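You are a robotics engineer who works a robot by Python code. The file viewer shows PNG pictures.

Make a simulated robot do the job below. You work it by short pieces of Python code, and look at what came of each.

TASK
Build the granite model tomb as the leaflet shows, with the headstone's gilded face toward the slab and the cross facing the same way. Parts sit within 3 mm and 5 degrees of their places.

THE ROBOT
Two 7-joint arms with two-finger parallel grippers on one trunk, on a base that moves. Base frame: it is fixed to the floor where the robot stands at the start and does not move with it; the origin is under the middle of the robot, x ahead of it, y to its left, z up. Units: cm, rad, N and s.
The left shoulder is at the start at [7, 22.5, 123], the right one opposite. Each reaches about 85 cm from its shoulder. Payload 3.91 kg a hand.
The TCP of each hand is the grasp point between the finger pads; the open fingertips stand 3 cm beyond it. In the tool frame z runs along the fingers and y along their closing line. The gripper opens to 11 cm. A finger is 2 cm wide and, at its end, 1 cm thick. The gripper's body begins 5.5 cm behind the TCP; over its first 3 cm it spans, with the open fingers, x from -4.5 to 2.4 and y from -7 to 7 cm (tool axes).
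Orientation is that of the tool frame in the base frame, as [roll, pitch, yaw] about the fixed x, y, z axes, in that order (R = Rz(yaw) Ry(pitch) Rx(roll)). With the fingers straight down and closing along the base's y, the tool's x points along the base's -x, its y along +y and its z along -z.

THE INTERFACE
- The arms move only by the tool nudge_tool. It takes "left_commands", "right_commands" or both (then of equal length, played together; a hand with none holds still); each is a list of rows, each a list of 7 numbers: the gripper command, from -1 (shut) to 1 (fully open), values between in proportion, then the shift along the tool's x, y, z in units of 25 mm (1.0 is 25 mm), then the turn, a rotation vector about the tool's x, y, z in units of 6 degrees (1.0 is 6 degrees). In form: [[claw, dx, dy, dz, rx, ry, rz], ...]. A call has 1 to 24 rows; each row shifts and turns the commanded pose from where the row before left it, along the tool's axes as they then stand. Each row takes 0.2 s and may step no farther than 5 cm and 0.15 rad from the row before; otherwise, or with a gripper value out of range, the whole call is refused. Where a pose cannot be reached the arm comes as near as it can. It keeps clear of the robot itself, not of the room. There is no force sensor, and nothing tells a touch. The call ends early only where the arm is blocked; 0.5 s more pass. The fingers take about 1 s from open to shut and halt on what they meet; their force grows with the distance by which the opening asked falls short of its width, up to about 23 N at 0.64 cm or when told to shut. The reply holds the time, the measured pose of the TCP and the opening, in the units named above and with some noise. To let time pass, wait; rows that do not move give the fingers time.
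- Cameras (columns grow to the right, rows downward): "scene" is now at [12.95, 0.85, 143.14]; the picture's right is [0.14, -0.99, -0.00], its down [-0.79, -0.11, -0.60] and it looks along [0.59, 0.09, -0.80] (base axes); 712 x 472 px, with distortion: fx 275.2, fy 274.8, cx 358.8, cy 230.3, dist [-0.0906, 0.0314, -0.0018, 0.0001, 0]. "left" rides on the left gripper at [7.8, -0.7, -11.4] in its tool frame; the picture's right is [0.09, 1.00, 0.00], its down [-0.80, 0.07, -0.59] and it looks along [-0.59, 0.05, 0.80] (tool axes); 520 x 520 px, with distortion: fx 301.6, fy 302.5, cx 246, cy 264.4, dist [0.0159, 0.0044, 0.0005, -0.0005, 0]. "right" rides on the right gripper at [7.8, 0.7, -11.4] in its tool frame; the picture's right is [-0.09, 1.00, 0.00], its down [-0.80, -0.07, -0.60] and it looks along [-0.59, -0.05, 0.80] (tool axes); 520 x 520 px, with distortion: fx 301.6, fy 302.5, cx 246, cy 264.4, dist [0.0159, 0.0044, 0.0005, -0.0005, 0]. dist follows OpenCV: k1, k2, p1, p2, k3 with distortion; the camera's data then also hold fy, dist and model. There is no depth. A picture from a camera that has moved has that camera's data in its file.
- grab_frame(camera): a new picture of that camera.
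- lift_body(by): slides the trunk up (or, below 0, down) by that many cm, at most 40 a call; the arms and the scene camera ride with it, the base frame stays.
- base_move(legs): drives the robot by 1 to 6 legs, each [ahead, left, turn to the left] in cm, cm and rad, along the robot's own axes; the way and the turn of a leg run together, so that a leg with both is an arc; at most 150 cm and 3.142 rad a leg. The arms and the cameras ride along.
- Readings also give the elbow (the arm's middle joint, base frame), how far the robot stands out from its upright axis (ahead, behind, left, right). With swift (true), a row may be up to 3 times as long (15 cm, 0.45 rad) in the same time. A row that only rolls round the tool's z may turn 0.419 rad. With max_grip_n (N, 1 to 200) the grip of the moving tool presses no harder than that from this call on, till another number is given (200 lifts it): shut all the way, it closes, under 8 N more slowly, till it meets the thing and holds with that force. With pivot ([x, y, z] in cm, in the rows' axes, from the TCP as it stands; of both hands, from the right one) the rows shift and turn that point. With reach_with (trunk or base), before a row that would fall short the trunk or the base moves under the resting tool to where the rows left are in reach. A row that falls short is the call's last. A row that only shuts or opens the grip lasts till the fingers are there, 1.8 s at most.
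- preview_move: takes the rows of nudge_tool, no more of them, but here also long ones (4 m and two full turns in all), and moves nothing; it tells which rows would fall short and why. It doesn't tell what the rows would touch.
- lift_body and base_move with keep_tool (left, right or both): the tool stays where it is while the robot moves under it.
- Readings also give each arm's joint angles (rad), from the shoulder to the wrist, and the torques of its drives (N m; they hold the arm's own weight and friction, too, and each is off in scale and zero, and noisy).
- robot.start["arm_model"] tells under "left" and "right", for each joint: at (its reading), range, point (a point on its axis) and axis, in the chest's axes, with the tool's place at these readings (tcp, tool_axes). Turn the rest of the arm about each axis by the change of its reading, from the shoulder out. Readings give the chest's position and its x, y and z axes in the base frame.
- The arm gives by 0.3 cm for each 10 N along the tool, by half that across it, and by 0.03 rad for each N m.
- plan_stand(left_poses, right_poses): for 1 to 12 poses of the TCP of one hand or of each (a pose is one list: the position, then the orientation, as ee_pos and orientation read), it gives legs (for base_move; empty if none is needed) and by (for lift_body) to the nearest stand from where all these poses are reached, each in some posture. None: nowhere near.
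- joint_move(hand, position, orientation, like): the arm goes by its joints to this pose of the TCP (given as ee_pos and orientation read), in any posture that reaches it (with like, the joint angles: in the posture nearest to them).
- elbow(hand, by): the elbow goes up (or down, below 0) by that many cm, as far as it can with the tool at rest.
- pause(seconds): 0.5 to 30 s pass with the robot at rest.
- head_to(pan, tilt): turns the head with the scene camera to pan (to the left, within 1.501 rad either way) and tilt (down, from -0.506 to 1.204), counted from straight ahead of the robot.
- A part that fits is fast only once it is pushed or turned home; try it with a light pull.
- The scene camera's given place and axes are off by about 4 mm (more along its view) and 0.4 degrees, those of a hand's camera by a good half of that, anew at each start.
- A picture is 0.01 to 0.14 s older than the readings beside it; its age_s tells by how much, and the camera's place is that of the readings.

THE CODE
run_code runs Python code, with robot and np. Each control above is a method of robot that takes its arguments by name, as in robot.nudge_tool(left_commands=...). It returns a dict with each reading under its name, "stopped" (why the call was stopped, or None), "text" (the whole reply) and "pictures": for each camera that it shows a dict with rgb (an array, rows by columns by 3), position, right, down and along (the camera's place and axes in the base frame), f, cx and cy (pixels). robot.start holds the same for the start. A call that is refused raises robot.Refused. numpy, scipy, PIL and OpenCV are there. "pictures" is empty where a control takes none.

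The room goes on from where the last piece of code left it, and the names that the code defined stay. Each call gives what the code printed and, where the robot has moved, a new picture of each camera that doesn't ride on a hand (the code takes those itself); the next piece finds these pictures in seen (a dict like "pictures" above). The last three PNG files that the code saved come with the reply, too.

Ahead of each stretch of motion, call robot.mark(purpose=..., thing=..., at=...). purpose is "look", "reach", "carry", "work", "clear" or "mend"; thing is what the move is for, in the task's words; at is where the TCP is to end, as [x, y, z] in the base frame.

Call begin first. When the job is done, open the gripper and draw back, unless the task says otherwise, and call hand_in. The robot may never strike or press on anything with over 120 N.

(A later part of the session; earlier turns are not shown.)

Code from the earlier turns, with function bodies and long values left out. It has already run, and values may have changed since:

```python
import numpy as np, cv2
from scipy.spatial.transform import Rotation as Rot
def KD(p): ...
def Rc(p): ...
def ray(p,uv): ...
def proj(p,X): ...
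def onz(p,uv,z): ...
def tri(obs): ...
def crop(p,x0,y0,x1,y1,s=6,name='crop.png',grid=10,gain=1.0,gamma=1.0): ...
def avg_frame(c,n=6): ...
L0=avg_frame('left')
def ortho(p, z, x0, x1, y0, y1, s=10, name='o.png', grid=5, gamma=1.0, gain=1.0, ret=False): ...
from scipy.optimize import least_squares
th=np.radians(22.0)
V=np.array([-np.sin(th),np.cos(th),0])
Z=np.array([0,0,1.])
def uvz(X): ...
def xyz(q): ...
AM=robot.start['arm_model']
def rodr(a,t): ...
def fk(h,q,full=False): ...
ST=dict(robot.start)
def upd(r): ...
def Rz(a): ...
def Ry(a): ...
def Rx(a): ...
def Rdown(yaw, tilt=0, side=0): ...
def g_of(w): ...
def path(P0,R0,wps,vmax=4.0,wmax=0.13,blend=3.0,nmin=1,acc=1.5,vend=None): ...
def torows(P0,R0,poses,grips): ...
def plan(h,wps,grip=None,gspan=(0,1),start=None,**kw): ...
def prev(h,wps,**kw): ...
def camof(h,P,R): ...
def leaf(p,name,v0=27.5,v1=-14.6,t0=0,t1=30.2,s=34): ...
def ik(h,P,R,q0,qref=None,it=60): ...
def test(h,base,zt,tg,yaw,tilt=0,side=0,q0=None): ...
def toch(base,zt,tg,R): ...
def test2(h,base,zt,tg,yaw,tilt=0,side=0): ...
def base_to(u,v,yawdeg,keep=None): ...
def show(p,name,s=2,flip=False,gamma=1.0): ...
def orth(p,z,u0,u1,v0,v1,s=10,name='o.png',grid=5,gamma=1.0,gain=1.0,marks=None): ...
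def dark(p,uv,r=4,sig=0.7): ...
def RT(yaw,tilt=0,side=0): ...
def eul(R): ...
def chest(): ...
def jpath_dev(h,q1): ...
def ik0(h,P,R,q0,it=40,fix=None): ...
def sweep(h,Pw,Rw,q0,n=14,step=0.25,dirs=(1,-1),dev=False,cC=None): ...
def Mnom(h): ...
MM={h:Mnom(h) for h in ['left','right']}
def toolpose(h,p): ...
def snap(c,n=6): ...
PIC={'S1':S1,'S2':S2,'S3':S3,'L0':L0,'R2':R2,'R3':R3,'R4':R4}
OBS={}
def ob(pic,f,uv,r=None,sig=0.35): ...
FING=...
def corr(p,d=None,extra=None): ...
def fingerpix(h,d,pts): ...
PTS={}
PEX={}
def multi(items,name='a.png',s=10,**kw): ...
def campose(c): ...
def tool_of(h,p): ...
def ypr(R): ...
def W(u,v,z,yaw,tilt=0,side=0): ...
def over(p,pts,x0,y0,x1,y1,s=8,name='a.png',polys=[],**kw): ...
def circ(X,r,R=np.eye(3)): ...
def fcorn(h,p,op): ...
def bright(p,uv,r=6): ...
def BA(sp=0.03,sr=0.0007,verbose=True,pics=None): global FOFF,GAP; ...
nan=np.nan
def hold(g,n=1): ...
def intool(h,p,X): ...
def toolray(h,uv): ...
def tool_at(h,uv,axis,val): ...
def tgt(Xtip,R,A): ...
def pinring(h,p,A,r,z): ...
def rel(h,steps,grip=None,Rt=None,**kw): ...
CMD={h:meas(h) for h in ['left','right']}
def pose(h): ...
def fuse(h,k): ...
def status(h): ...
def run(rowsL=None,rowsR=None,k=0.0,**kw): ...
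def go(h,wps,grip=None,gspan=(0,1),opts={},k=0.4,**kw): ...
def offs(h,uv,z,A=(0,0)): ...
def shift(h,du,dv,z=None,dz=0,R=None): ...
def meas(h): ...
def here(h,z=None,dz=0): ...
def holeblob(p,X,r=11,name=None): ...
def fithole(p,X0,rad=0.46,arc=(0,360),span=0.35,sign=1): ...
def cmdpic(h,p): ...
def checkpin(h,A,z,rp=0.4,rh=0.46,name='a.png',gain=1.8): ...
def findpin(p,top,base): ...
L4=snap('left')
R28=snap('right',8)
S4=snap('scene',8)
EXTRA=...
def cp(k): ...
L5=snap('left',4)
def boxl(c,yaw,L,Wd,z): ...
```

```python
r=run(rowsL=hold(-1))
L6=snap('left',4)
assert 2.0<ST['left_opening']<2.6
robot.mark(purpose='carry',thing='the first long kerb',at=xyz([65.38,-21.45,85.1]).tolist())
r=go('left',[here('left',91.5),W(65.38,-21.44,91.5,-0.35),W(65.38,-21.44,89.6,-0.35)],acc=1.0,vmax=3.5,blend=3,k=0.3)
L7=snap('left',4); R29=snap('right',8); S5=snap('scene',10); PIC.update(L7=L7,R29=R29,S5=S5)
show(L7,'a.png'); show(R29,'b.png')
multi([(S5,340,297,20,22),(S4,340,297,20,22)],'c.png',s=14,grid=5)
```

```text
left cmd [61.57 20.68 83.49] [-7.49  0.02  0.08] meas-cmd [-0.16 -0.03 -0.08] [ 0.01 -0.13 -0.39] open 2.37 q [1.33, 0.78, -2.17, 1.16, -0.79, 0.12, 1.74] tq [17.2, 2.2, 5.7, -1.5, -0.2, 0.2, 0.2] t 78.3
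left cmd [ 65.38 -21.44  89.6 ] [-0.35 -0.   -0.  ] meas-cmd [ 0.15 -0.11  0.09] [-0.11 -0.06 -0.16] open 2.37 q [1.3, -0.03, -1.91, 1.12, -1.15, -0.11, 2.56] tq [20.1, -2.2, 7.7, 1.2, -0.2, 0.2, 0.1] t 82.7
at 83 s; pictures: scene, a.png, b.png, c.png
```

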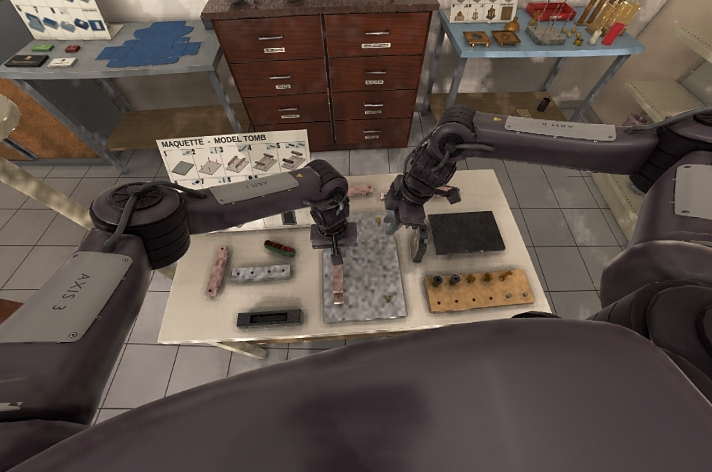

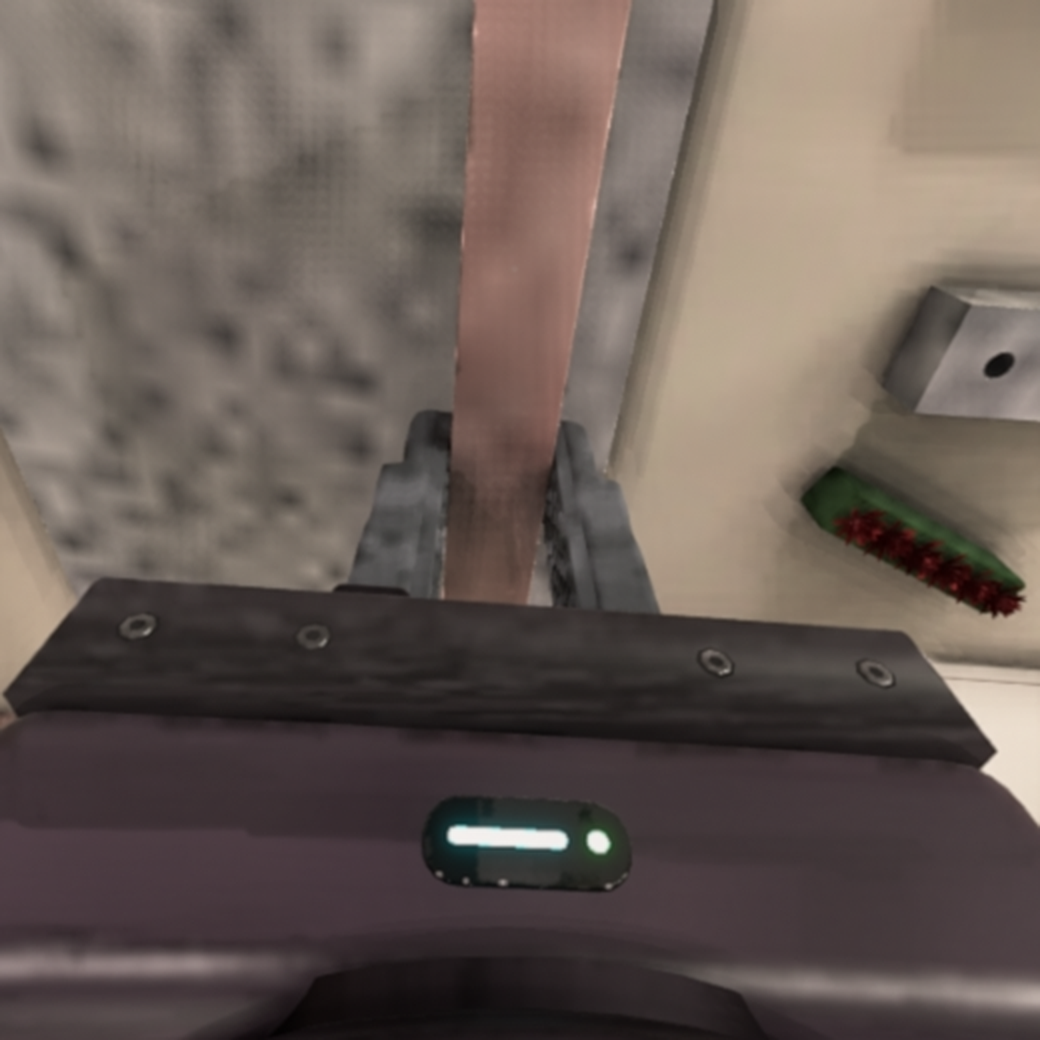

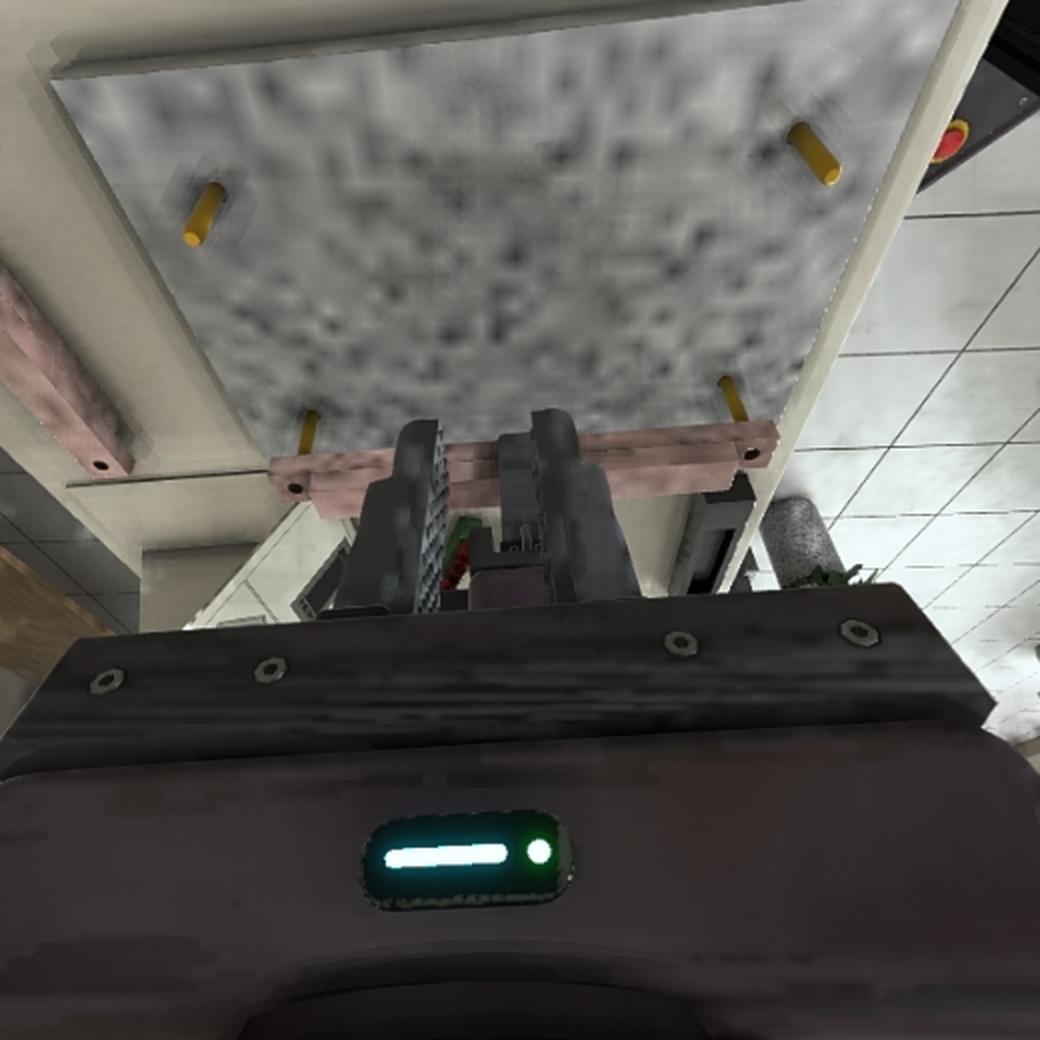

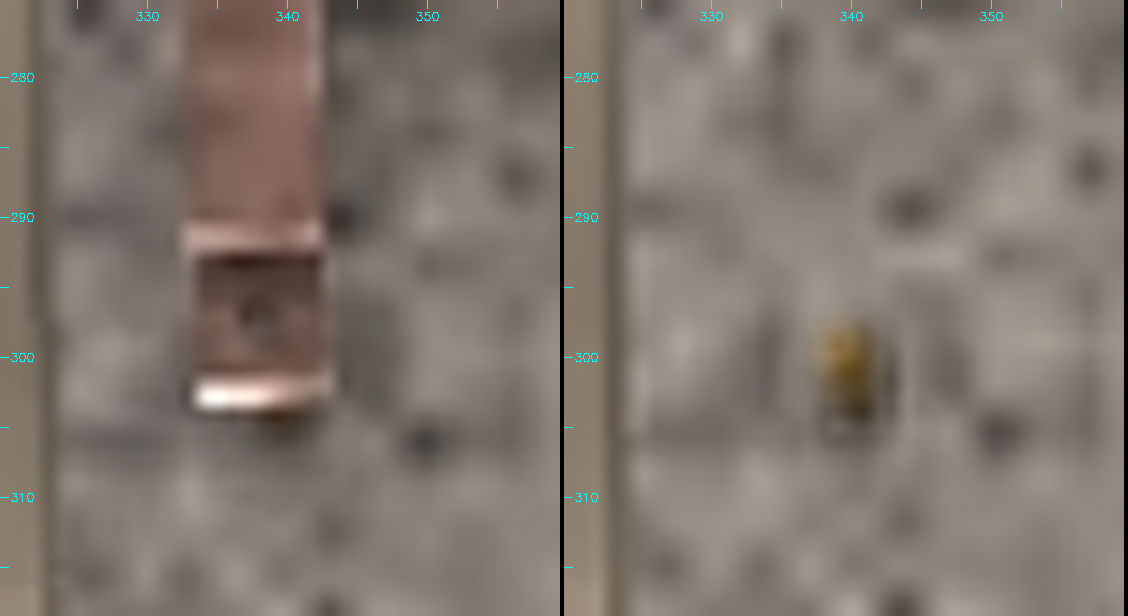

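```python
from scipy.ndimage import map_coordinates as mc
def orthg(q,z,u0,u1,v0,v1,s):
    us=np.arange(u0,u1,1/s); vs=np.arange(v0,v1,1/s); A_,B_=np.meshgrid(us,vs,indexing='ij')
    X=xyz(np.c_[A_.ravel(),B_.ravel(),np.full(A_.size,z)])
    uv=proj(q,X).reshape(*A_.shape,2).astype(np.float32)
    front=((X-q['position'])@Rc(q)[:,2]>1).reshape(A_.shape)
    rgb=cv2.remap(q['rgb'],uv[...,0],uv[...,1],cv2.INTER_CUBIC).astype(np.float32)
    H_,W_=q['rgb'].shape[:2]
    ok=front&(uv[...,0]>2)&(uv[...,0]<W_-3)&(uv[...,1]>2)&(uv[...,1]<H_-3)
    if q['cam']!='scene': ok&=uv[...,1]<288
    return rgb,ok
def bp(rgb,s,lo=0.2):
    g=np.log(rgb.mean(2)+10); return cv2.GaussianBlur(g,(0,0),lo*s)-cv2.GaussianBlur(g,(0,0),0.9*s)
def grey(rgb):
    m=rgb.mean(2)+5; a=(rgb[...,0]-rgb[...,2])/m; return np.abs(a-np.median(a))<0.09
def regist(p,refs,z=None,box=(48.8,81.8,-38.6,-17.4),s=8,half=1.6,step=1.5,thr=0.8,sp=0.12,sr=0.002,verbose=True,q0=None,usegrey=True):
    z=uvz(PTS['NR'])[2] if z is None else z
    q=q0 or corr(p); base_=q
    for it in range(2):
        XS=[];UV=[]
        b,okb=orthg(q,z,*box,s); lo=0.3 if p['cam']=='scene' else 0.15
        B=bp(b,s,lo); 
        if usegrey: okb&=grey(b)
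        for ref in refs:
            a,oka=orthg(ref,z,*box,s); A_=bp(a,s,lo)
            if usegrey: oka&=grey(a)
            n=int(half*s); m=4
            for i in range(n+m,A_.shape[0]-n-m,int(step*s)):
                for j in range(n+m,A_.shape[1]-n-m,int(step*s)):
                    if oka[i-n:i+n+1,j-n:j+n+1].mean()<0.98 or okb[i-n-m:i+n+m+1,j-n-m:j+n+m+1].mean()<0.98: continue
                    t=A_[i-n:i+n+1,j-n:j+n+1]
                    if t.std()<0.012: continue
                    c=cv2.matchTemplate(B[i-n-m:i+n+m+1,j-n-m:j+n+m+1],t,cv2.TM_CCOEFF_NORMED); y,x=np.unravel_index(c.argmax(),c.shape)
                    if c.max()<thr or not(0<y<2*m and 0<x<2*m): continue
                    gx=np.array([(c[y+1,x]-c[y-1,x])/2,(c[y,x+1]-c[y,x-1])/2]); hxy=(c[y+1,x+1]+c[y-1,x-1]-c[y+1,x-1]-c[y-1,x+1])/4
                    Hs=np.array([[c[y+1,x]+c[y-1,x]-2*c[y,x],hxy],[hxy,c[y,x+1]+c[y,x-1]-2*c[y,x]]])
                    if np.linalg.det(Hs)<=0: continue
                    dd=-np.linalg.solve(Hs,gx)
                    if np.abs(dd).max()>1: continue
                    X=np.array([box[0]+i/s,box[2]+j/s,z]); XS.append(xyz(X)); UV.append(proj(q,xyz(X+[(y-m+dd[0])/s,(x-m+dd[1])/s,0]))[0])
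        XS=np.array(XS);UV=np.array(UV)
        if len(XS)<4: print('few matches',len(XS)); return q
        sg=0.3 if p['cam']=='scene' else 0.8
        f=lambda d: np.r_[((proj(corr(base_,d),XS)-UV)/sg).ravel(),d/np.r_[[sp]*3,[sr]*3]]
        so=least_squares(f,np.zeros(6),loss='soft_l1'); q=corr(base_,so.x)
    e=proj(q,XS)-UV
    if verbose: print(p['cam'],'n',len(XS),'med px',np.median(np.abs(e)).round(2),'moved',uvz(q['position']-base_['position']).round(2),np.degrees(so.x[3:]).round(2))
    return q
REF=cp('R28')
for k in ['R8','R15','R20','R25']:
    q=regist(PIC[k],[REF]); f={'R8':'FL','R15':'FR','R20':'NL','R25':'NR'}[k]
    print(k,(uvz(onz(q,OBS[f][k][0],uvz(PTS[f])[2])[0]-PTS[f])).round(3))
qR=regist(R29,[REF]); qL=regist(L7,[REF]); qS=regist(S5,[REF]); qS4=regist(S4,[REF])
hF=dark(R29,(147.8,244),6); hN=dark(R29,(376,227),6); print(hF,hN)
multi([(R29,148,240,20,20),(R29,376,223,20,20)],'a.png',s=14,grid=5,gain=1.4)
```

```text
right n 39 med px 0.18 moved [-0.01 -0.05  0.08] [ 0.01 -0.   -0.01]
R8 [-0.035 -0.039  0.   ]
right n 66 med px 0.1 moved [ 0.06 -0.07  0.07] [0.   0.02 0.06]
R15 [-0.006 -0.049  0.   ]
right n 41 med px 0.17 moved [-0.06 -0.09 -0.07] [ 0.02  0.03 -0.01]
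R20 [ 0.02  -0.052  0.   ]
right n 42 med px 0.13 moved [-0.06 -0.02  0.07] [ 0.02 -0.01  0.05]
R25 [-0.024 -0.013  0.   ]
right n 192 med px 0.07 moved [-0.15 -0.07 -0.04] [-0.01  0.06 -0.03]
left n 55 med px 0.11 moved [-0.1   0.1   0.07] [0.03 0.03 0.03]
scene n 123 med px 0.05 moved [ 0.03 -0.04 -0.03] [-0.01  0.01  0.03]
scene n 177 med px 0.04 moved [ 0.05 -0.04 -0.05] [-0.01  0.01  0.05]
[147.4918468  243.81549632] [375.38146009 226.88819137]
at 83 s; pictures: a.png
```

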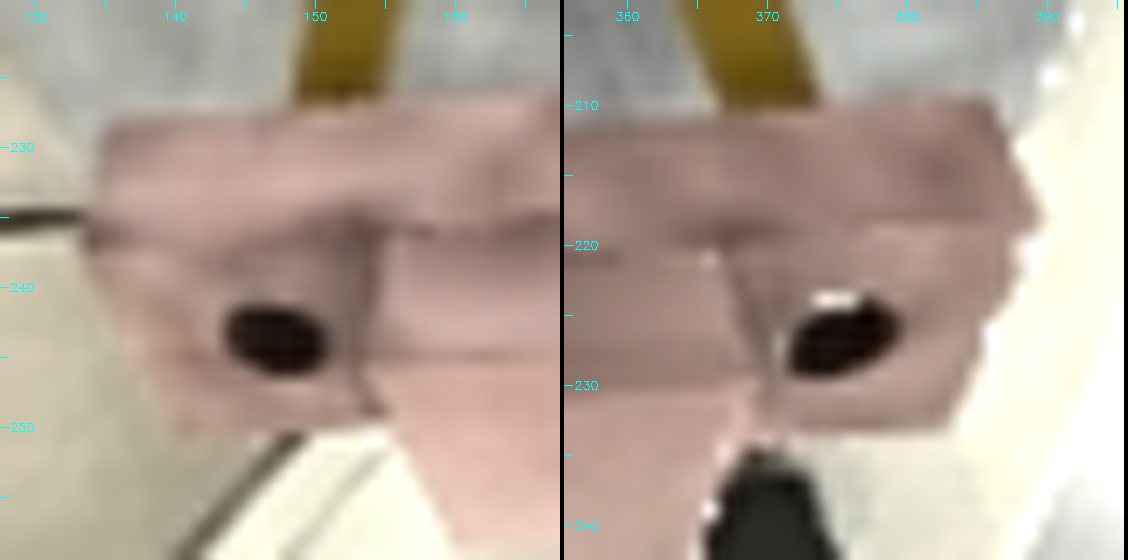

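```python
def edgepts(q,Xa,Xb,nrm,chan,span=0.3,n=14,sign=0):
    """pixels of the strongest edge across the 3D line Xa-Xb; nrm: world direction across it"""
    im=cv2.GaussianBlur(chan(q['rgb'].astype(np.float32)),(0,0),0.7); out=[]
    ts=np.linspace(-span,span,61)
    for a in np.linspace(0,1,n):
        X=np.array(Xa)*(1-a)+np.array(Xb)*a; uv=proj(q,X+ts[:,None]*nrm)
        if uv.min()<2 or uv[:,0].max()>im.shape[1]-3 or uv[:,1].max()>im.shape[0]-3: continue
        v=mc(im,[uv[:,1],uv[:,0]],order=3); g=np.gradient(v); g=np.abs(g) if sign==0 else g*sign
        i=g.argmax()
        if i<3 or i>57: continue
        w=np.clip(g-0.6*g[i],0,None)*(np.abs(np.arange(61)-i)<10); out.append((uv*w[:,None]).sum(0)/w.sum())
    return np.array(out)
pink=lambda a:a[...,0]-a[...,1]
def bar(x):  # x: u,v,z(top),yaw deg,pitch deg -> origin, axes
    return xyz(x[:3]),Rz(th+np.radians(x[3]))@Ry(-np.radians(x[4]))
def linedist(q,uv,O,e):
    d=ray(q,uv); nn=np.cross(O-q['position'],e); nn/=np.linalg.norm(nn); return d@nn*q['f']
def fitbar(x0,pts,lines,zs=0.1,ps=0.4,verbose=True):
    """pts: (q,local point,uv,sigma); lines: (q,local point,local dir,uvs,sigma)"""
    def f(x,det=False):
        O,B=bar(x); r=[]
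        for q,l,uv,sg in pts: r.append((proj(q,O+B@np.array(l,float))[0]-uv)/sg)
        for q,l,e,uv,sg in lines: r.append(linedist(q,uv,O+B@np.array(l,float),B@np.array(e,float))/sg)
        r.append([(x[2]-x0[2])/zs,(x[4]-x0[4])/ps]); return r if det else np.concatenate(r)
    s=least_squares(f,x0,loss='soft_l1',f_scale=1.5); sd=np.sqrt(np.diag(np.linalg.pinv(s.jac.T@s.jac)))
    if verbose: print('bar',s.x.round(3),'sd',sd.round(3),'res',[np.round(a,1).tolist() if len(a)<3 else 'm%.1f s%.1f'%(np.mean(a),np.std(a)) for a in f(s.x,True)])
    return s.x
def truetool(h,q):
    p=dict(L0); p['cam']=h; p['position']=MM[h][1]-FOFF[h]; p['right'],p['down'],p['along']=MM[h][0].T; c=corr(p)
    R=Rc(q)@Rc(c).T; return q['position']-R@c['position'],R
Pt,Rt=truetool('left',qL); print('left tool',uvz(Pt).round(2),ypr(Rt))
x0=np.array([65.4,-21.44,Pt[2]-0.8,-0.35,0]); O,B=bar(x0)
EL=edgepts(qL,O+B@[-8,1.2,0],O+B@[-1.5,1.2,0],B[:,1],pink); ER=edgepts(qL,O+B@[-8,-1.2,0],O+B@[3,-1.2,0],B[:,1],pink)
print(uvz(onz(qL,EL,x0[2]))[:,:2].round(2).T); print(uvz(onz(qL,ER,x0[2]))[:,:2].round(2).T)
HL=12.6
x=fitbar(x0,[(qR,(HL,0,-1.4),(147.3,243.7),0.3),(qR,(-HL,0,-1.4),(375.3,226.5),0.3),(qS,(-HL,0,-1.4),(337.9,296.9),0.3)],[(qL,(0,1.2,0),(1,0,0),EL,1.0),(qL,(0,-1.2,0),(1,0,0),ER,1.0)])
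O,B=bar(x); print('holes',uvz(O+B@[-HL,0,-2.8]).round(2),uvz(O+B@[HL,0,-2.8]).round(2))
PT={f:onz(REF,uv,85.3)[0] for f,uv in [('FR',(94,117.6)),('FL',(149.8,230.4)),('NL',(371.2,212.5)),('NR',(415.3,86))]}
print('pins',uvz(PT['NL']).round(2),uvz(PT['FL']).round(2),'scene',uvz(onz(qS4,(339.6,299.3),85.3)).round(2))
print(uvz(onz(qR,[(147.3,243.7),(375.3,226.5)],x[2]-1.4)).round(2))
```

```text
left tool [ 65.4  -21.5   89.79] [-0.44 -0.1  -0.08]
[[ 57.41  57.91  58.41  58.91  59.41  59.91  60.41  60.91  61.41  61.91
   62.41  62.91  63.41  63.91]
 [-20.22 -20.23 -20.23 -20.24 -20.24 -20.25 -20.25 -20.25 -20.27 -20.27
  -20.27 -20.29 -20.29 -20.29]]
[[ 57.39  58.24  59.08  59.93  60.78  61.62  62.47  63.32  64.16  65.01
   65.85  66.7   67.55  68.39]
 [-22.6  -22.61 -22.62 -22.65 -22.64 -22.64 -22.63 -22.67 -22.67 -22.67
  -22.66 -22.72 -22.75 -22.77]]
bar [ 6.5447e+01 -2.1494e+01  8.8811e+01 -6.9400e-01  7.4000e-02] sd [0.031 0.014 0.033 0.158 0.193] res [[-0.3, 0.3], [-0.1, 0.9], [0.3, 1.2], 'm-0.2 s0.1', 'm0.1 s0.4', [-1.8, 0.2]]
holes [ 52.85 -21.34  86.  ] [ 78.05 -21.65  86.03]
pins [ 52.66 -21.31  85.3 ] [ 78.03 -21.42  85.3 ] scene [[ 52.73 -21.46  85.3 ]]
[[ 78.04 -21.64  87.41]
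 [ 52.87 -21.4   87.41]]
at 83 s; pictures: none, as the robot has not moved
```

```python
def adjust(h,du,dv,dz,dyaw=0,dpitch=0,about=None,n=1,k=0):
    P,R=CMD[h]; Q=Rz(np.radians(dyaw))
    if dpitch: Q=Q@Rot.from_rotvec(-V*np.radians(dpitch)).as_matrix()
    c=P if about is None else about
    return go(h,[(c+Q@(P-c)+xyz([du,dv,dz]),Q@R)],nmin=n,k=k)
def centroid(p,uv,r=6):
    return dark(p,uv,r)
def measkerb(xg,hh='left',ho='right',HL=12.6,ends=(-8,-1.5,3)):
    pL=snap(hh,4); pR=snap(ho,6); pS=snap('scene',6)
    qL=regist(pL,[REF],verbose=False); qR=regist(pR,[REF],verbose=False); qS=regist(pS,[REF],verbose=False)
    Pt,Rt=truetool(hh,qL); print('tool',uvz(Pt).round(2),ypr(Rt))
    x0=np.array(xg,float); x0[2]=Pt[2]-0.98; O,B=bar(x0)
    EL=edgepts(qL,O+B@[-8,1.2,0],O+B@[-1.5,1.2,0],B[:,1],pink); ER=edgepts(qL,O+B@[-8,-1.2,0],O+B@[-1.5,-1.2,0],B[:,1],pink)
    hF=dark(pR,proj(qR,O+B@[HL,0,-1.4])[0],6); hN=dark(pR,proj(qR,O+B@[-HL,0,-1.4])[0],6)
    x=fitbar(x0,[(qR,(HL,0,-1.4),hF,0.3),(qR,(-HL,0,-1.4),hN,0.4)],[(qL,(0,1.2,0),(1,0,0),EL,1.0),(qL,(0,-1.2,0),(1,0,0),ER,1.0)],zs=0.07)
    O,B=bar(x); print('holes',uvz(O+B@[-HL,0,-2.8]).round(2),uvz(O+B@[HL,0,-2.8]).round(2))
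    multi([(pR,hF[0],hF[1]-12,22,30),(pR,hN[0],hN[1]-12,22,30)],'a.png',s=11,grid=5,gain=1.3)
    return x,qL,qR,qS
r=adjust('left',-0.09,0.09,-0.45,0.4,n=2)
x,qL,qR,qS=measkerb([65.36,-21.41,0,-0.3,0])
```

```text
left cmd [ 65.34 -21.38  89.18] [ 0.02 -0.02 -0.05] meas-cmd [-0.08  0.04  0.15] [ 0.05 -0.08 -0.03] open 2.37 q [1.29, -0.03, -1.92, 1.13, -1.15, -0.11, 2.57] tq [20.1, -1.8, 7.9, 0.9, -0.0, 0.1, 0.1] t 83.4
tool [ 65.17 -21.31  89.34] [ 0.05 -0.13 -0.05]
bar [ 65.204 -21.295  88.372  -0.116  -0.099] sd [0.04  0.019 0.033 0.213 0.231] res [[0.0, 0.2], [-0.0, 0.3], 'm-0.2 s0.1', 'm0.2 s0.3', [0.2, -0.2]]
holes [ 52.6  -21.27  85.59] [ 77.8  -21.32  85.55]
at 83 s; pictures: scene, a.png
```

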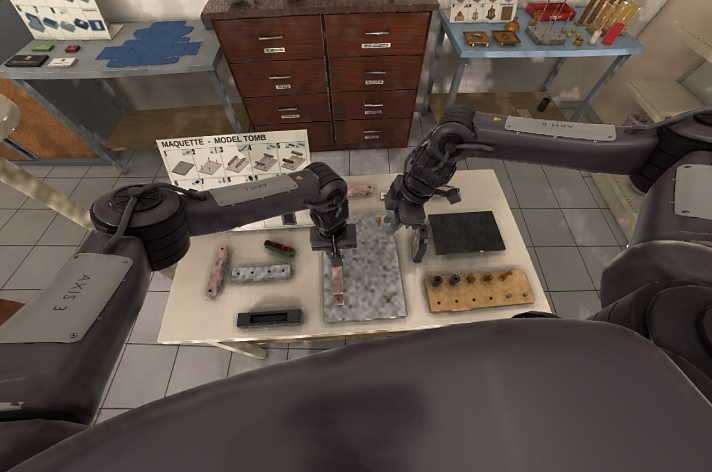

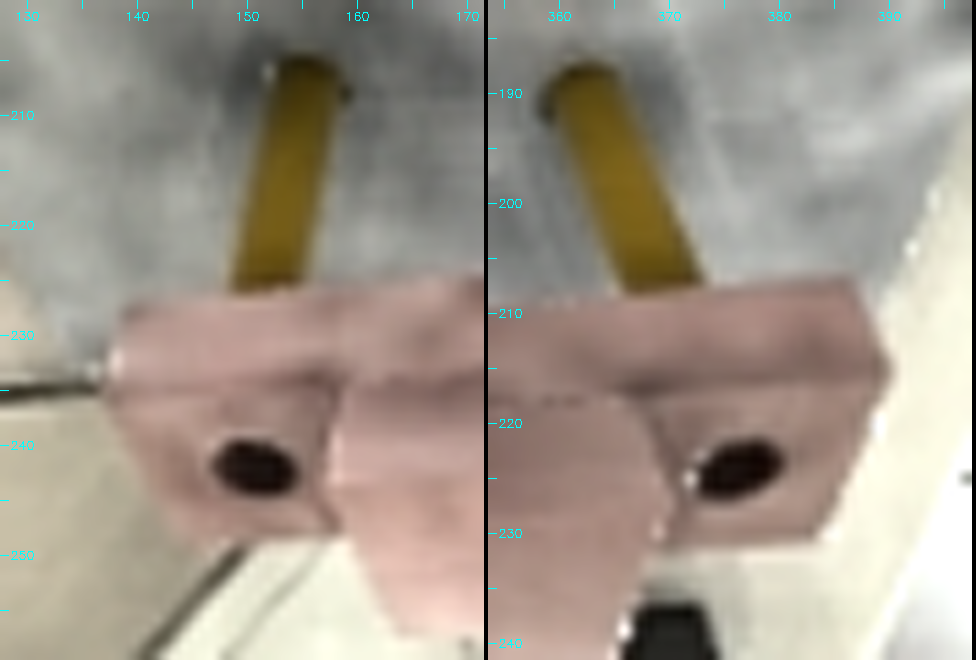

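```python
P,R=CMD['left']; Q=Rz(np.radians(-0.08))@R
ps=[(P+xyz([0.09,-0.08,-dz]),Q) for dz in (0.03,0.15,0.35,0.6,0.85)]
r=run(rowsL=torows(P,R,ps,[-1]*len(ps)))
x,qL,qR,qS=measkerb([65.36,-21.41,0,-0.3,0])
```

```text
left cmd [ 65.43 -21.46  88.33] [-0.06 -0.02 -0.05] meas-cmd [-0.07  0.07  0.11] [ 0.12 -0.09  0.  ] open 2.37 q [1.3, -0.04, -1.95, 1.1, -1.12, -0.09, 2.57] tq [19.4, -2.0, 7.4, 1.0, -0.1, 0.0, 0.2] t 84.7
tool [ 65.28 -21.33  88.57] [ 0.03 -0.13  0.01]
bar [ 65.358 -21.305  87.563  -0.104  -0.193] sd [0.042 0.02  0.035 0.214 0.244] res [[-0.3, 0.4], [0.5, 0.5], 'm-0.3 s0.1', 'm0.2 s0.3', [-0.4, -0.5]]
holes [ 52.75 -21.28  84.81] [ 77.95 -21.33  84.72]
at 85 s; pictures: scene, a.png
```

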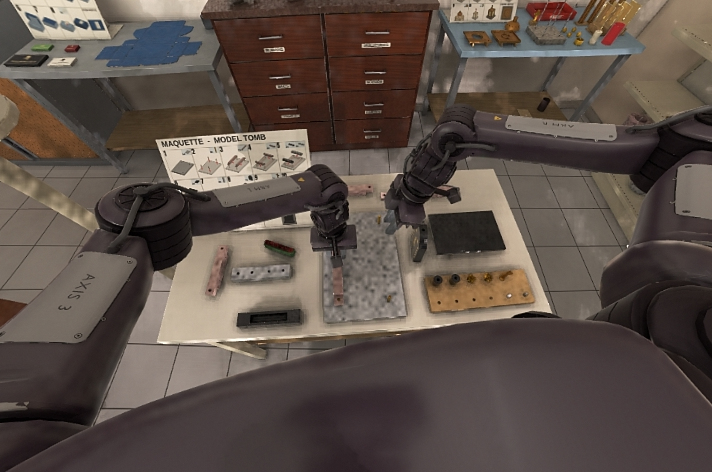

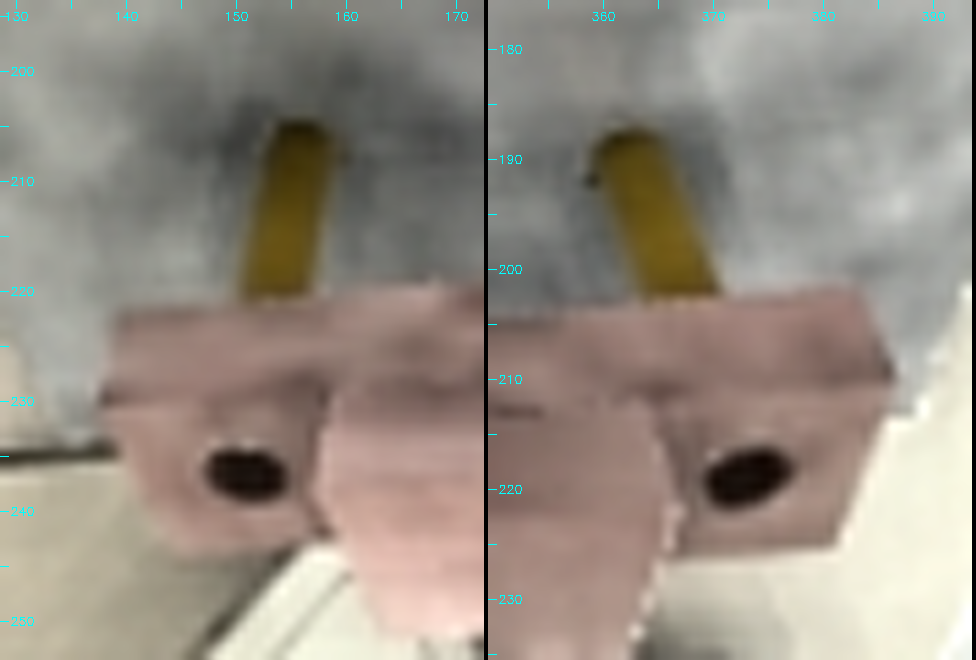

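```python
P,R=CMD['left']; Q=Rz(np.radians(-0.25))@R
r=go('left',[(P+xyz([0.02,-0.12,-3.5]),Q)],vmax=0.7,acc=0.35,k=0)
x,qL,qR,qS=measkerb([65.38,-21.45,0,-0.4,0])
```

```text
left cmd [ 65.45 -21.58  84.83] [-0.31 -0.02 -0.05] meas-cmd [-0.07  0.02  0.25] [ 0.35 -0.01 -0.07] open 2.37 q [1.22, -0.09, -1.98, 0.99, -1.07, -0.09, 2.52] tq [18.3, -2.1, 6.5, 0.5, -0.1, 0.1, 0.1] t 86.3
tool [ 65.24 -21.47  85.26] [ 0.04 -0.09 -0.12]
bar [ 6.5282e+01 -2.1447e+01  8.4298e+01 -4.6000e-02 -2.4900e-01] sd [0.079 0.02  0.04  0.218 0.267] res [[-1.8, 0.0], [4.5, -0.2], 'm-0.2 s0.1', 'm0.3 s0.3', [0.3, -0.6]]
holes [ 52.67 -21.44  81.55] [ 77.87 -21.46  81.44]
at 86 s; pictures: scene, a.png
```

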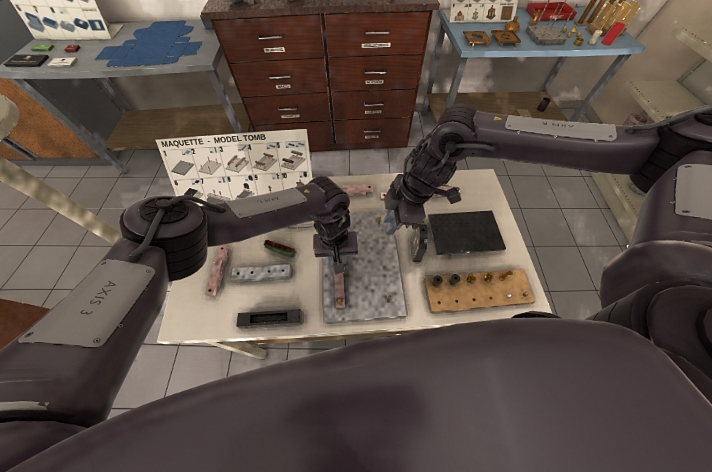

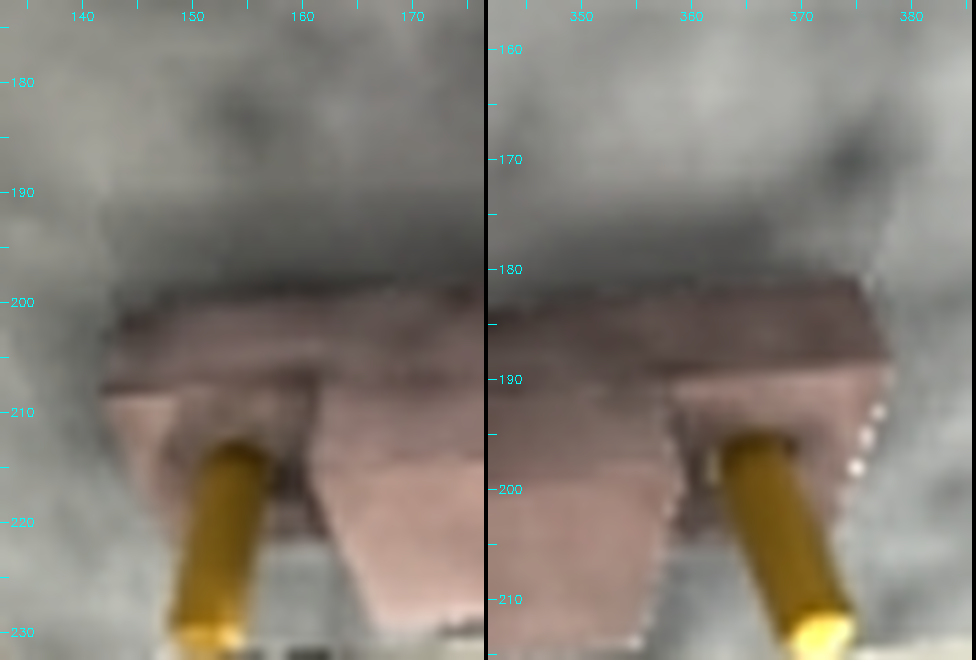

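```python
def test3(h,base,zt,tg,yaw,tilt=0,side=0,seeds=None):
    P,R,c,Rb=toch(base,zt,tg,Rdown(yaw,tilt,side)); best=None
    for q0 in seeds or [[1.2,0.5,-1.7,1.2,-1.1,-0.1,q7] for q7 in(-1.5,0.5,2.3)]:
        q,e,m,el=ik(h,P,R,q0,it=40); sc=m-e
        if best is None or sc>best[0]: best=(sc,q,e,m,el,np.linalg.norm(fk(h,q,True)[2][5]-np.array(AM[h]['point'][1])))
    sc,q,e,m,el,dd=best
    return 'q %s err %.1f margin %.2f elbow %s d %.1f'%(q.round(2),e,m,(Rb@el+c).round(0),dd)
for base,zt in [((19.3,-25,32),129),((19.3,-25,40),136),((19.3,-25,34),126)]:
    print(base,zt)
    for h,n,tg,yaw,t in [('right','kL',(88.95,-50.6,83.5),90,0),('right','kLup',(88.95,-50.6,98),90,0),('right','put',(65.3,-34.6,85),180,0),('right','putup',(65.3,-34.6,97),180,0),('right','kS',(91.9,-26.5,83.5),90,0),('right','putS',(78,-28,86),90,0),('left','obs',(66,-19.2,102),-90,20),('left','kS',(65.2,14.4,83.5),-5,0),('left','putS',(52.7,-28,86),-90,0)]:
        print(' ',h,n,test3(h,base,zt,tg,yaw,t))
```

```text
(19.3, -25, 32) 129
  right kL q [ 1.21  1.05 -1.78  0.8  -1.06  0.22  0.38] err 0.0 margin 0.40 elbow [ 63. -54. 123.] d 59.2
  right kLup q [ 1.74  1.23 -2.02  1.08 -1.34  0.19  0.42] err 0.0 margin 0.12 elbow [ 62. -58. 130.] d 54.2
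  right put q [ 1.18  1.29 -1.77  1.97 -1.07 -0.31 -0.4 ] err 0.0 margin 0.40 elbow [ 60. -59. 125.] d 38.2
  right putup q [ 1.66  1.41 -1.89  2.2  -1.38 -0.12 -0.23] err 0.0 margin 0.09 elbow [ 58. -62. 129.] d 31.7
  right kS q [ 0.9   0.41 -0.11  0.41 -0.98 -1.16 -0.34] err 0.0 margin 0.37 elbow [ 63. -38. 114.] d 62.5
  right putS q [ 1.37  0.95 -1.85  1.46 -1.12 -0.07  1.08] err 0.0 margin 0.34 elbow [ 65. -50. 125.] d 49.1
  left obs q [ 1.73 -0.22 -1.87  1.17 -1.03  0.49  0.95] err 0.0 margin 0.18 elbow [ 42.   6. 133.] d 54.6
  left kS q [ 1.32 -0.   -1.95  0.55 -1.16  0.17  1.56] err 0.0 margin 0.31 elbow [ 39.  11. 121.] d 60.7
  left putS q [ 1.18 -0.4  -1.84  1.17 -1.35 -0.29  1.09] err 4.9 margin 0.00 elbow [ 41.  -1. 118.] d 52.8
(19.3, -25, 40) 136
  right kL q [ 0.91  1.09 -1.69  0.66 -0.87  0.33  0.41] err 0.0 margin 0.60 elbow [ 65. -50. 126.] d 61.5
  right kLup q [ 1.3   1.42 -1.69  1.08 -1.21  0.14  0.39] err 0.0 margin 0.26 elbow [ 63. -56. 134.] d 54.9
  right put q [ 0.75  1.36 -1.58  1.87 -0.81 -0.36 -0.51] err 0.0 margin 0.65 elbow [ 62. -56. 130.] d 41.6
  right putup q [ 0.89  1.58 -1.4   2.16 -1.13 -0.27 -0.35] err 0.0 margin 0.33 elbow [ 59. -60. 135.] d 33.2
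  right kS q [ 1.16  0.51 -2.25  0.36 -0.79  0.59  0.93] err 0.0 margin 0.32 elbow [ 66. -33. 124.] d 63.7
  right putS q [ 1.06  1.08 -1.67  1.4  -0.99 -0.14  0.99] err 0.0 margin 0.48 elbow [ 66. -49. 128.] d 50.8
  left obs q [ 1.52 -0.4  -1.92  0.84 -1.06  0.46  0.73] err 6.7 margin 0.00 elbow [ 39.   3. 134.] d 58.7
  left kS q [ 0.99 -0.33 -0.21  0.03 -0.   -1.06 -0.4 ] err 1.0 margin 0.00 elbow [ 36.   5. 122.] d 66.1
  left putS q [ 0.31 -0.4  -1.14  0.97 -0.9  -1.41 -0.2 ] err 1.6 margin 0.00 elbow [ 26.  -8. 111.] d 58.1
(19.3, -25, 34) 126
  right kL q [ 1.27  1.18 -1.78  0.92 -1.11  0.19  0.4 ] err 0.0 margin 0.35 elbow [ 63. -55. 122.] d 57.5
  right kLup q [ 1.86  1.3  -2.05  1.11 -1.43  0.16  0.4 ] err 0.0 margin 0.04 elbow [ 61. -58. 128.] d 53.3
  right put q [ 1.24  1.38 -1.76  2.06 -1.13 -0.29 -0.36] err 0.0 margin 0.33 elbow [ 60. -60. 123.] d 35.8
  right putup q [ 1.69  1.49 -1.8   2.25 -1.47 -0.06 -0.21] err 0.7 margin 0.00 elbow [ 58. -62. 126.] d 30.0
  right kS q [ 1.38  0.55 -2.    0.57 -1.13  0.34  0.73] err 0.0 margin 0.34 elbow [ 67. -37. 120.] d 60.7
  right putS q [ 1.47  1.03 -1.89  1.56 -1.17 -0.04  1.11] err 0.0 margin 0.30 elbow [ 65. -51. 124.] d 47.1
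  left obs q [ 1.81 -0.27 -1.88  1.16 -1.01  0.58  0.98] err 0.0 margin 0.14 elbow [ 41.   5. 132.] d 54.9
  left kS q [ 1.39 -0.03 -2.    0.6  -1.18  0.23  1.61] err 0.0 margin 0.29 elbow [ 38.  12. 120.] d 60.2
  left putS q [ 1.29 -0.4  -1.84  1.23 -1.36 -0.19  1.15] err 7.9 margin 0.00 elbow [ 41.   1. 118.] d 51.8
at 86 s; pictures: none, as the robot has not moved
```

```python
Rol=RT(-90,20); Pol=xyz([65.3,-8.5,110])-Rol@MM['left'][1]; print(uvz(Pol))
robot.mark(purpose='clear',thing='the first long kerb',at=Pol.tolist())
r=run(rowsL=hold(g_of(4.2)))
rl_=plan('left',[here('left',91),(Pol,Rol)],acc=1.2,vmax=3.5,grip=g_of(4.2))
rr_=plan('right',[W(81,-55,100,90)],grip=g_of(4.8),vmax=2.5,acc=1.2)
print(robot.preview_move(left_commands=rl_)['text'],robot.preview_move(right_commands=rr_)['text'])
r=run(rowsL=rl_,rowsR=rr_,k=0.4)
L8=snap('left',6); R30=snap('right',6); PIC.update(L8=L8,R30=R30)
show(L8,'a.png'); show(R30,'b.png')
```

```text
[ 65.98155791 -19.71262266 101.97071785]
left cmd [ 65.45 -21.58  84.83] [-0.31 -0.02 -0.05] meas-cmd [-0.1  -0.02  0.19] [ 0.31 -0.1  -0.04] open 4.2 q [1.22, -0.09, -1.98, 0.98, -1.07, -0.09, 2.51] tq [16.9, -3.0, 6.0, 0.5, -0.2, 0.2, 0.2] t 87.1
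every row is in reach every row is in reach
left cmd [ 65.98 -19.71 101.97] [-90.  -0. -20.] meas-cmd [-0.2  -0.12  0.23] [ 0.27 -0.04 -0.02] open 4.2 q [1.7, 0.3, -2.04, 1.61, -0.8, 0.25, 1.18] tq [17.6, 0.2, 8.1, -1.1, 0.4, 0.3, 0.2] t 91.3
right cmd [ 81. -55. 100.] [90.  0.  0.] meas-cmd [ 0.07 -0.3  -0.06] [0.16 0.09 0.08] open 4.76 q [1.54, 0.88, -1.88, 1.13, -1.25, 0.12, 0.46] tq [18.7, -0.2, 6.9, 0.0, -0.1, 0.1, -0.0] t 91.3
at 91 s; pictures: scene, a.png, b.png
```

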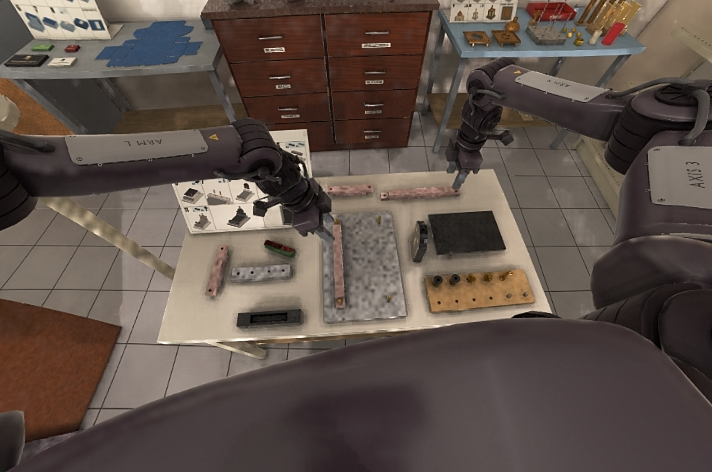

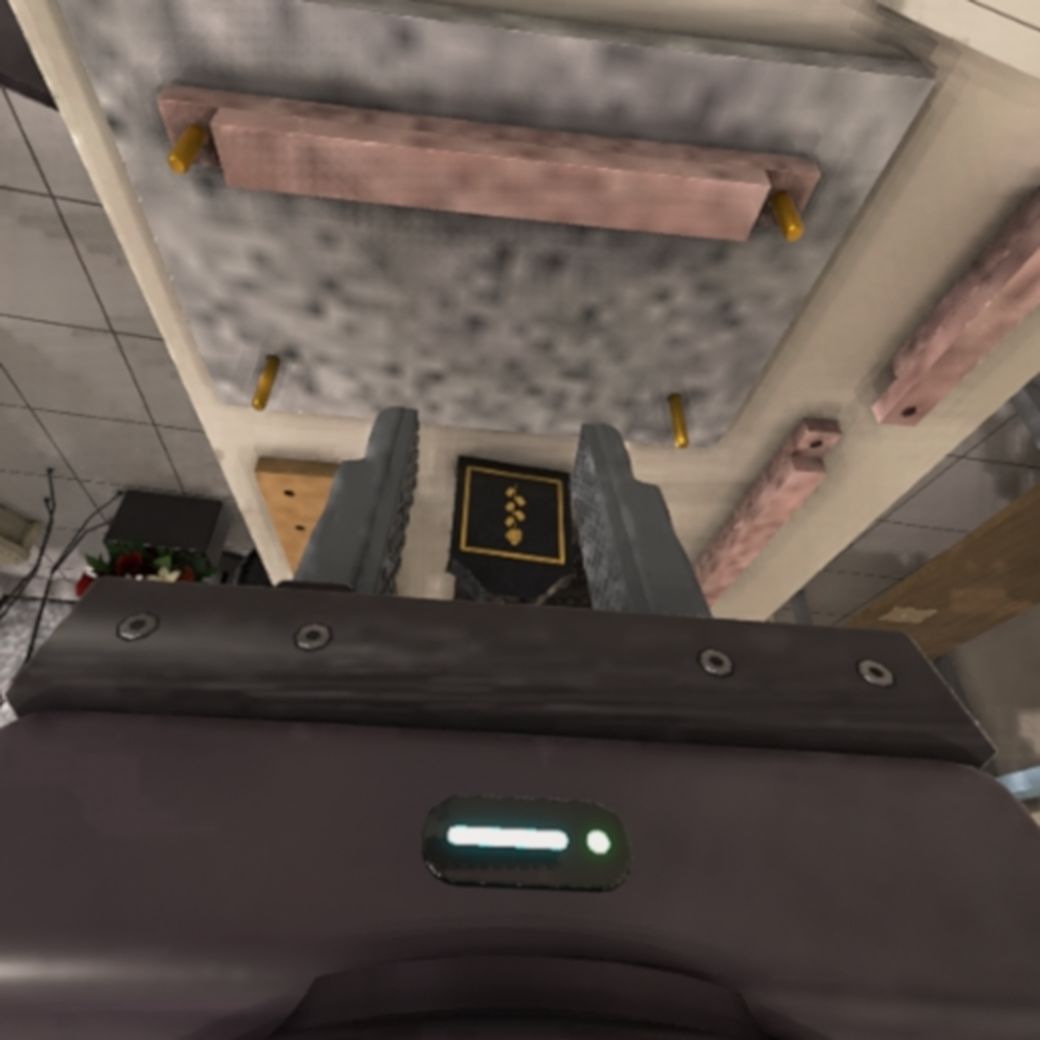

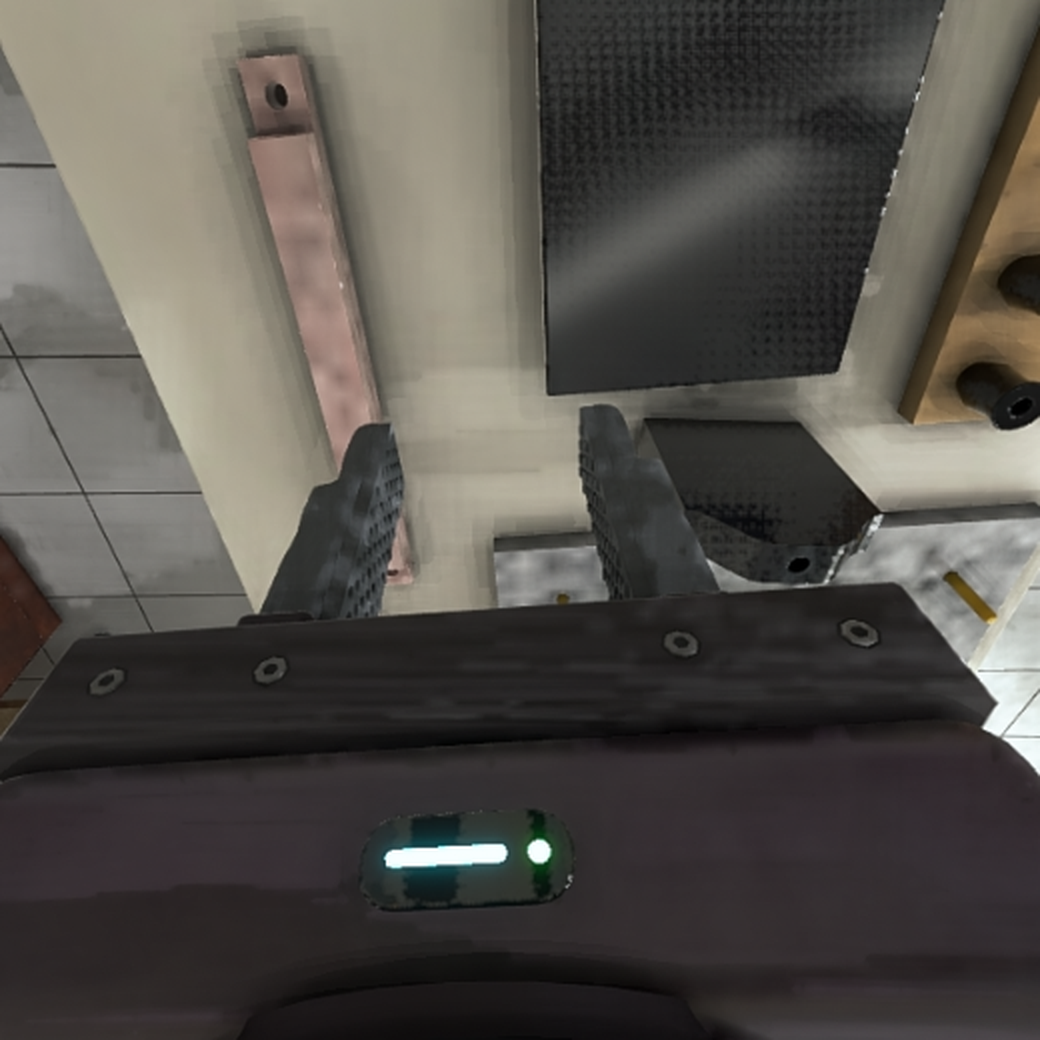

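```python
robot.mark(purpose='reach',thing='the second long kerb',at=xyz([88.95,-50.57,83.6]).tolist())
r=base_to(19.0,-25,32,keep='both')
r=upd(robot.lift_body(by=-6.5,keep_tool='both')); print(r['stopped'],ST['chest position'])
for h in ['left','right']: status(h); fuse(h,1.0)
r=prev('right',[W(88.95,-50.57,91,89.75),W(88.95,-50.57,83.6,89.75),W(88.95,-50.57,98,89.75),W(65.3,-34.65,98,180),W(65.3,-34.65,85,180)])
```

```text
base [ 19.3 -24.8   0. ] 32.3 None t 95.1
None [27.61, -16.0, 130.25]
left cmd [ 65.9  -19.76 102.06] [-8.989e+01 -2.000e-02 -2.001e+01] meas-cmd [ 0.09 -0.14  0.18] [0.16 0.07 0.05] open 4.2 q [1.77, -0.23, -1.94, 1.22, -0.92, 0.52, 1.04] tq [16.5, 1.9, 7.6, -2.4, 0.3, 0.2, 0.2] t 96.8
right cmd [ 81.03 -55.12  99.98] [9.006e+01 4.000e-02 3.000e-02] meas-cmd [ 0.09 -0.16 -0.02] [-0.18 -0.22  0.38] open 4.76 q [1.61, 1.6, -1.72, 1.47, -1.45, 0.02, 0.43] tq [7.8, -0.8, 7.5, 0.8, 0.1, 0.1, -0.0] t 96.8
24 every row is in reach
at 97 s; pictures: scene
```

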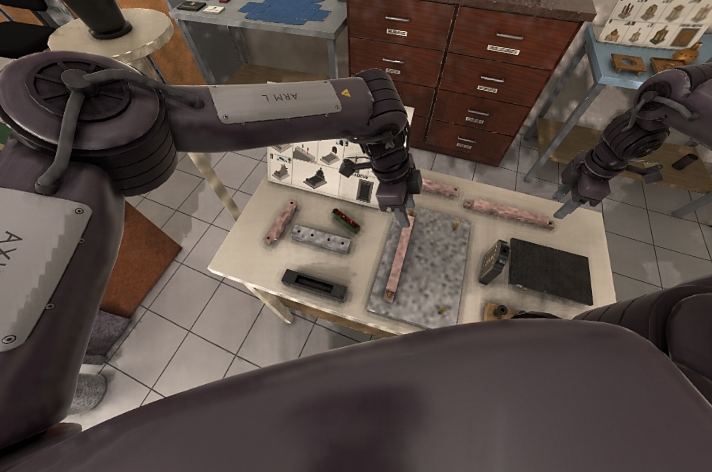

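```python
R31=snap('right',4); PIC['R31']=R31
uv,X,rr,s_=fithole(R31,PTS['kLf_r']); print(uv,uvz(X).round(2),rr,s_,uvz(PTS['kLf_r']).round(2))
over(R31,[X],100,10,180,90,8,polys=[circ(X,rr)],grid=5);
r=go('right',[W(88.95,-50.57,91,89.75),W(88.95,-50.57,83.5,89.75)],acc=1.2,k=0.4)
R32=snap('right',4)
over(cmdpic('right',R32),[],110,0,360,310,3,name='b.png',polys=[boxl((88.95,-50.57),89.75,17,2.4,82.65)]);
```

```text
[135.13190482  45.95164006] [ 89.03 -63.31  81.25] 0.42000000000000004 0.6219225 [ 88.89 -63.13  81.25]
right cmd [ 88.95 -50.57  83.5 ] [89.75  0.    0.  ] meas-cmd [-0.01 -0.08  0.19] [0.15 0.17 0.03] open 4.76 q [1.22, 1.07, -1.82, 0.83, -1.02, 0.23, 0.41] tq [14.5, 4.4, 4.6, -0.7, -0.1, 0.1, -0.0] t 99.4
at 99 s; pictures: scene, a.png, b.png
```

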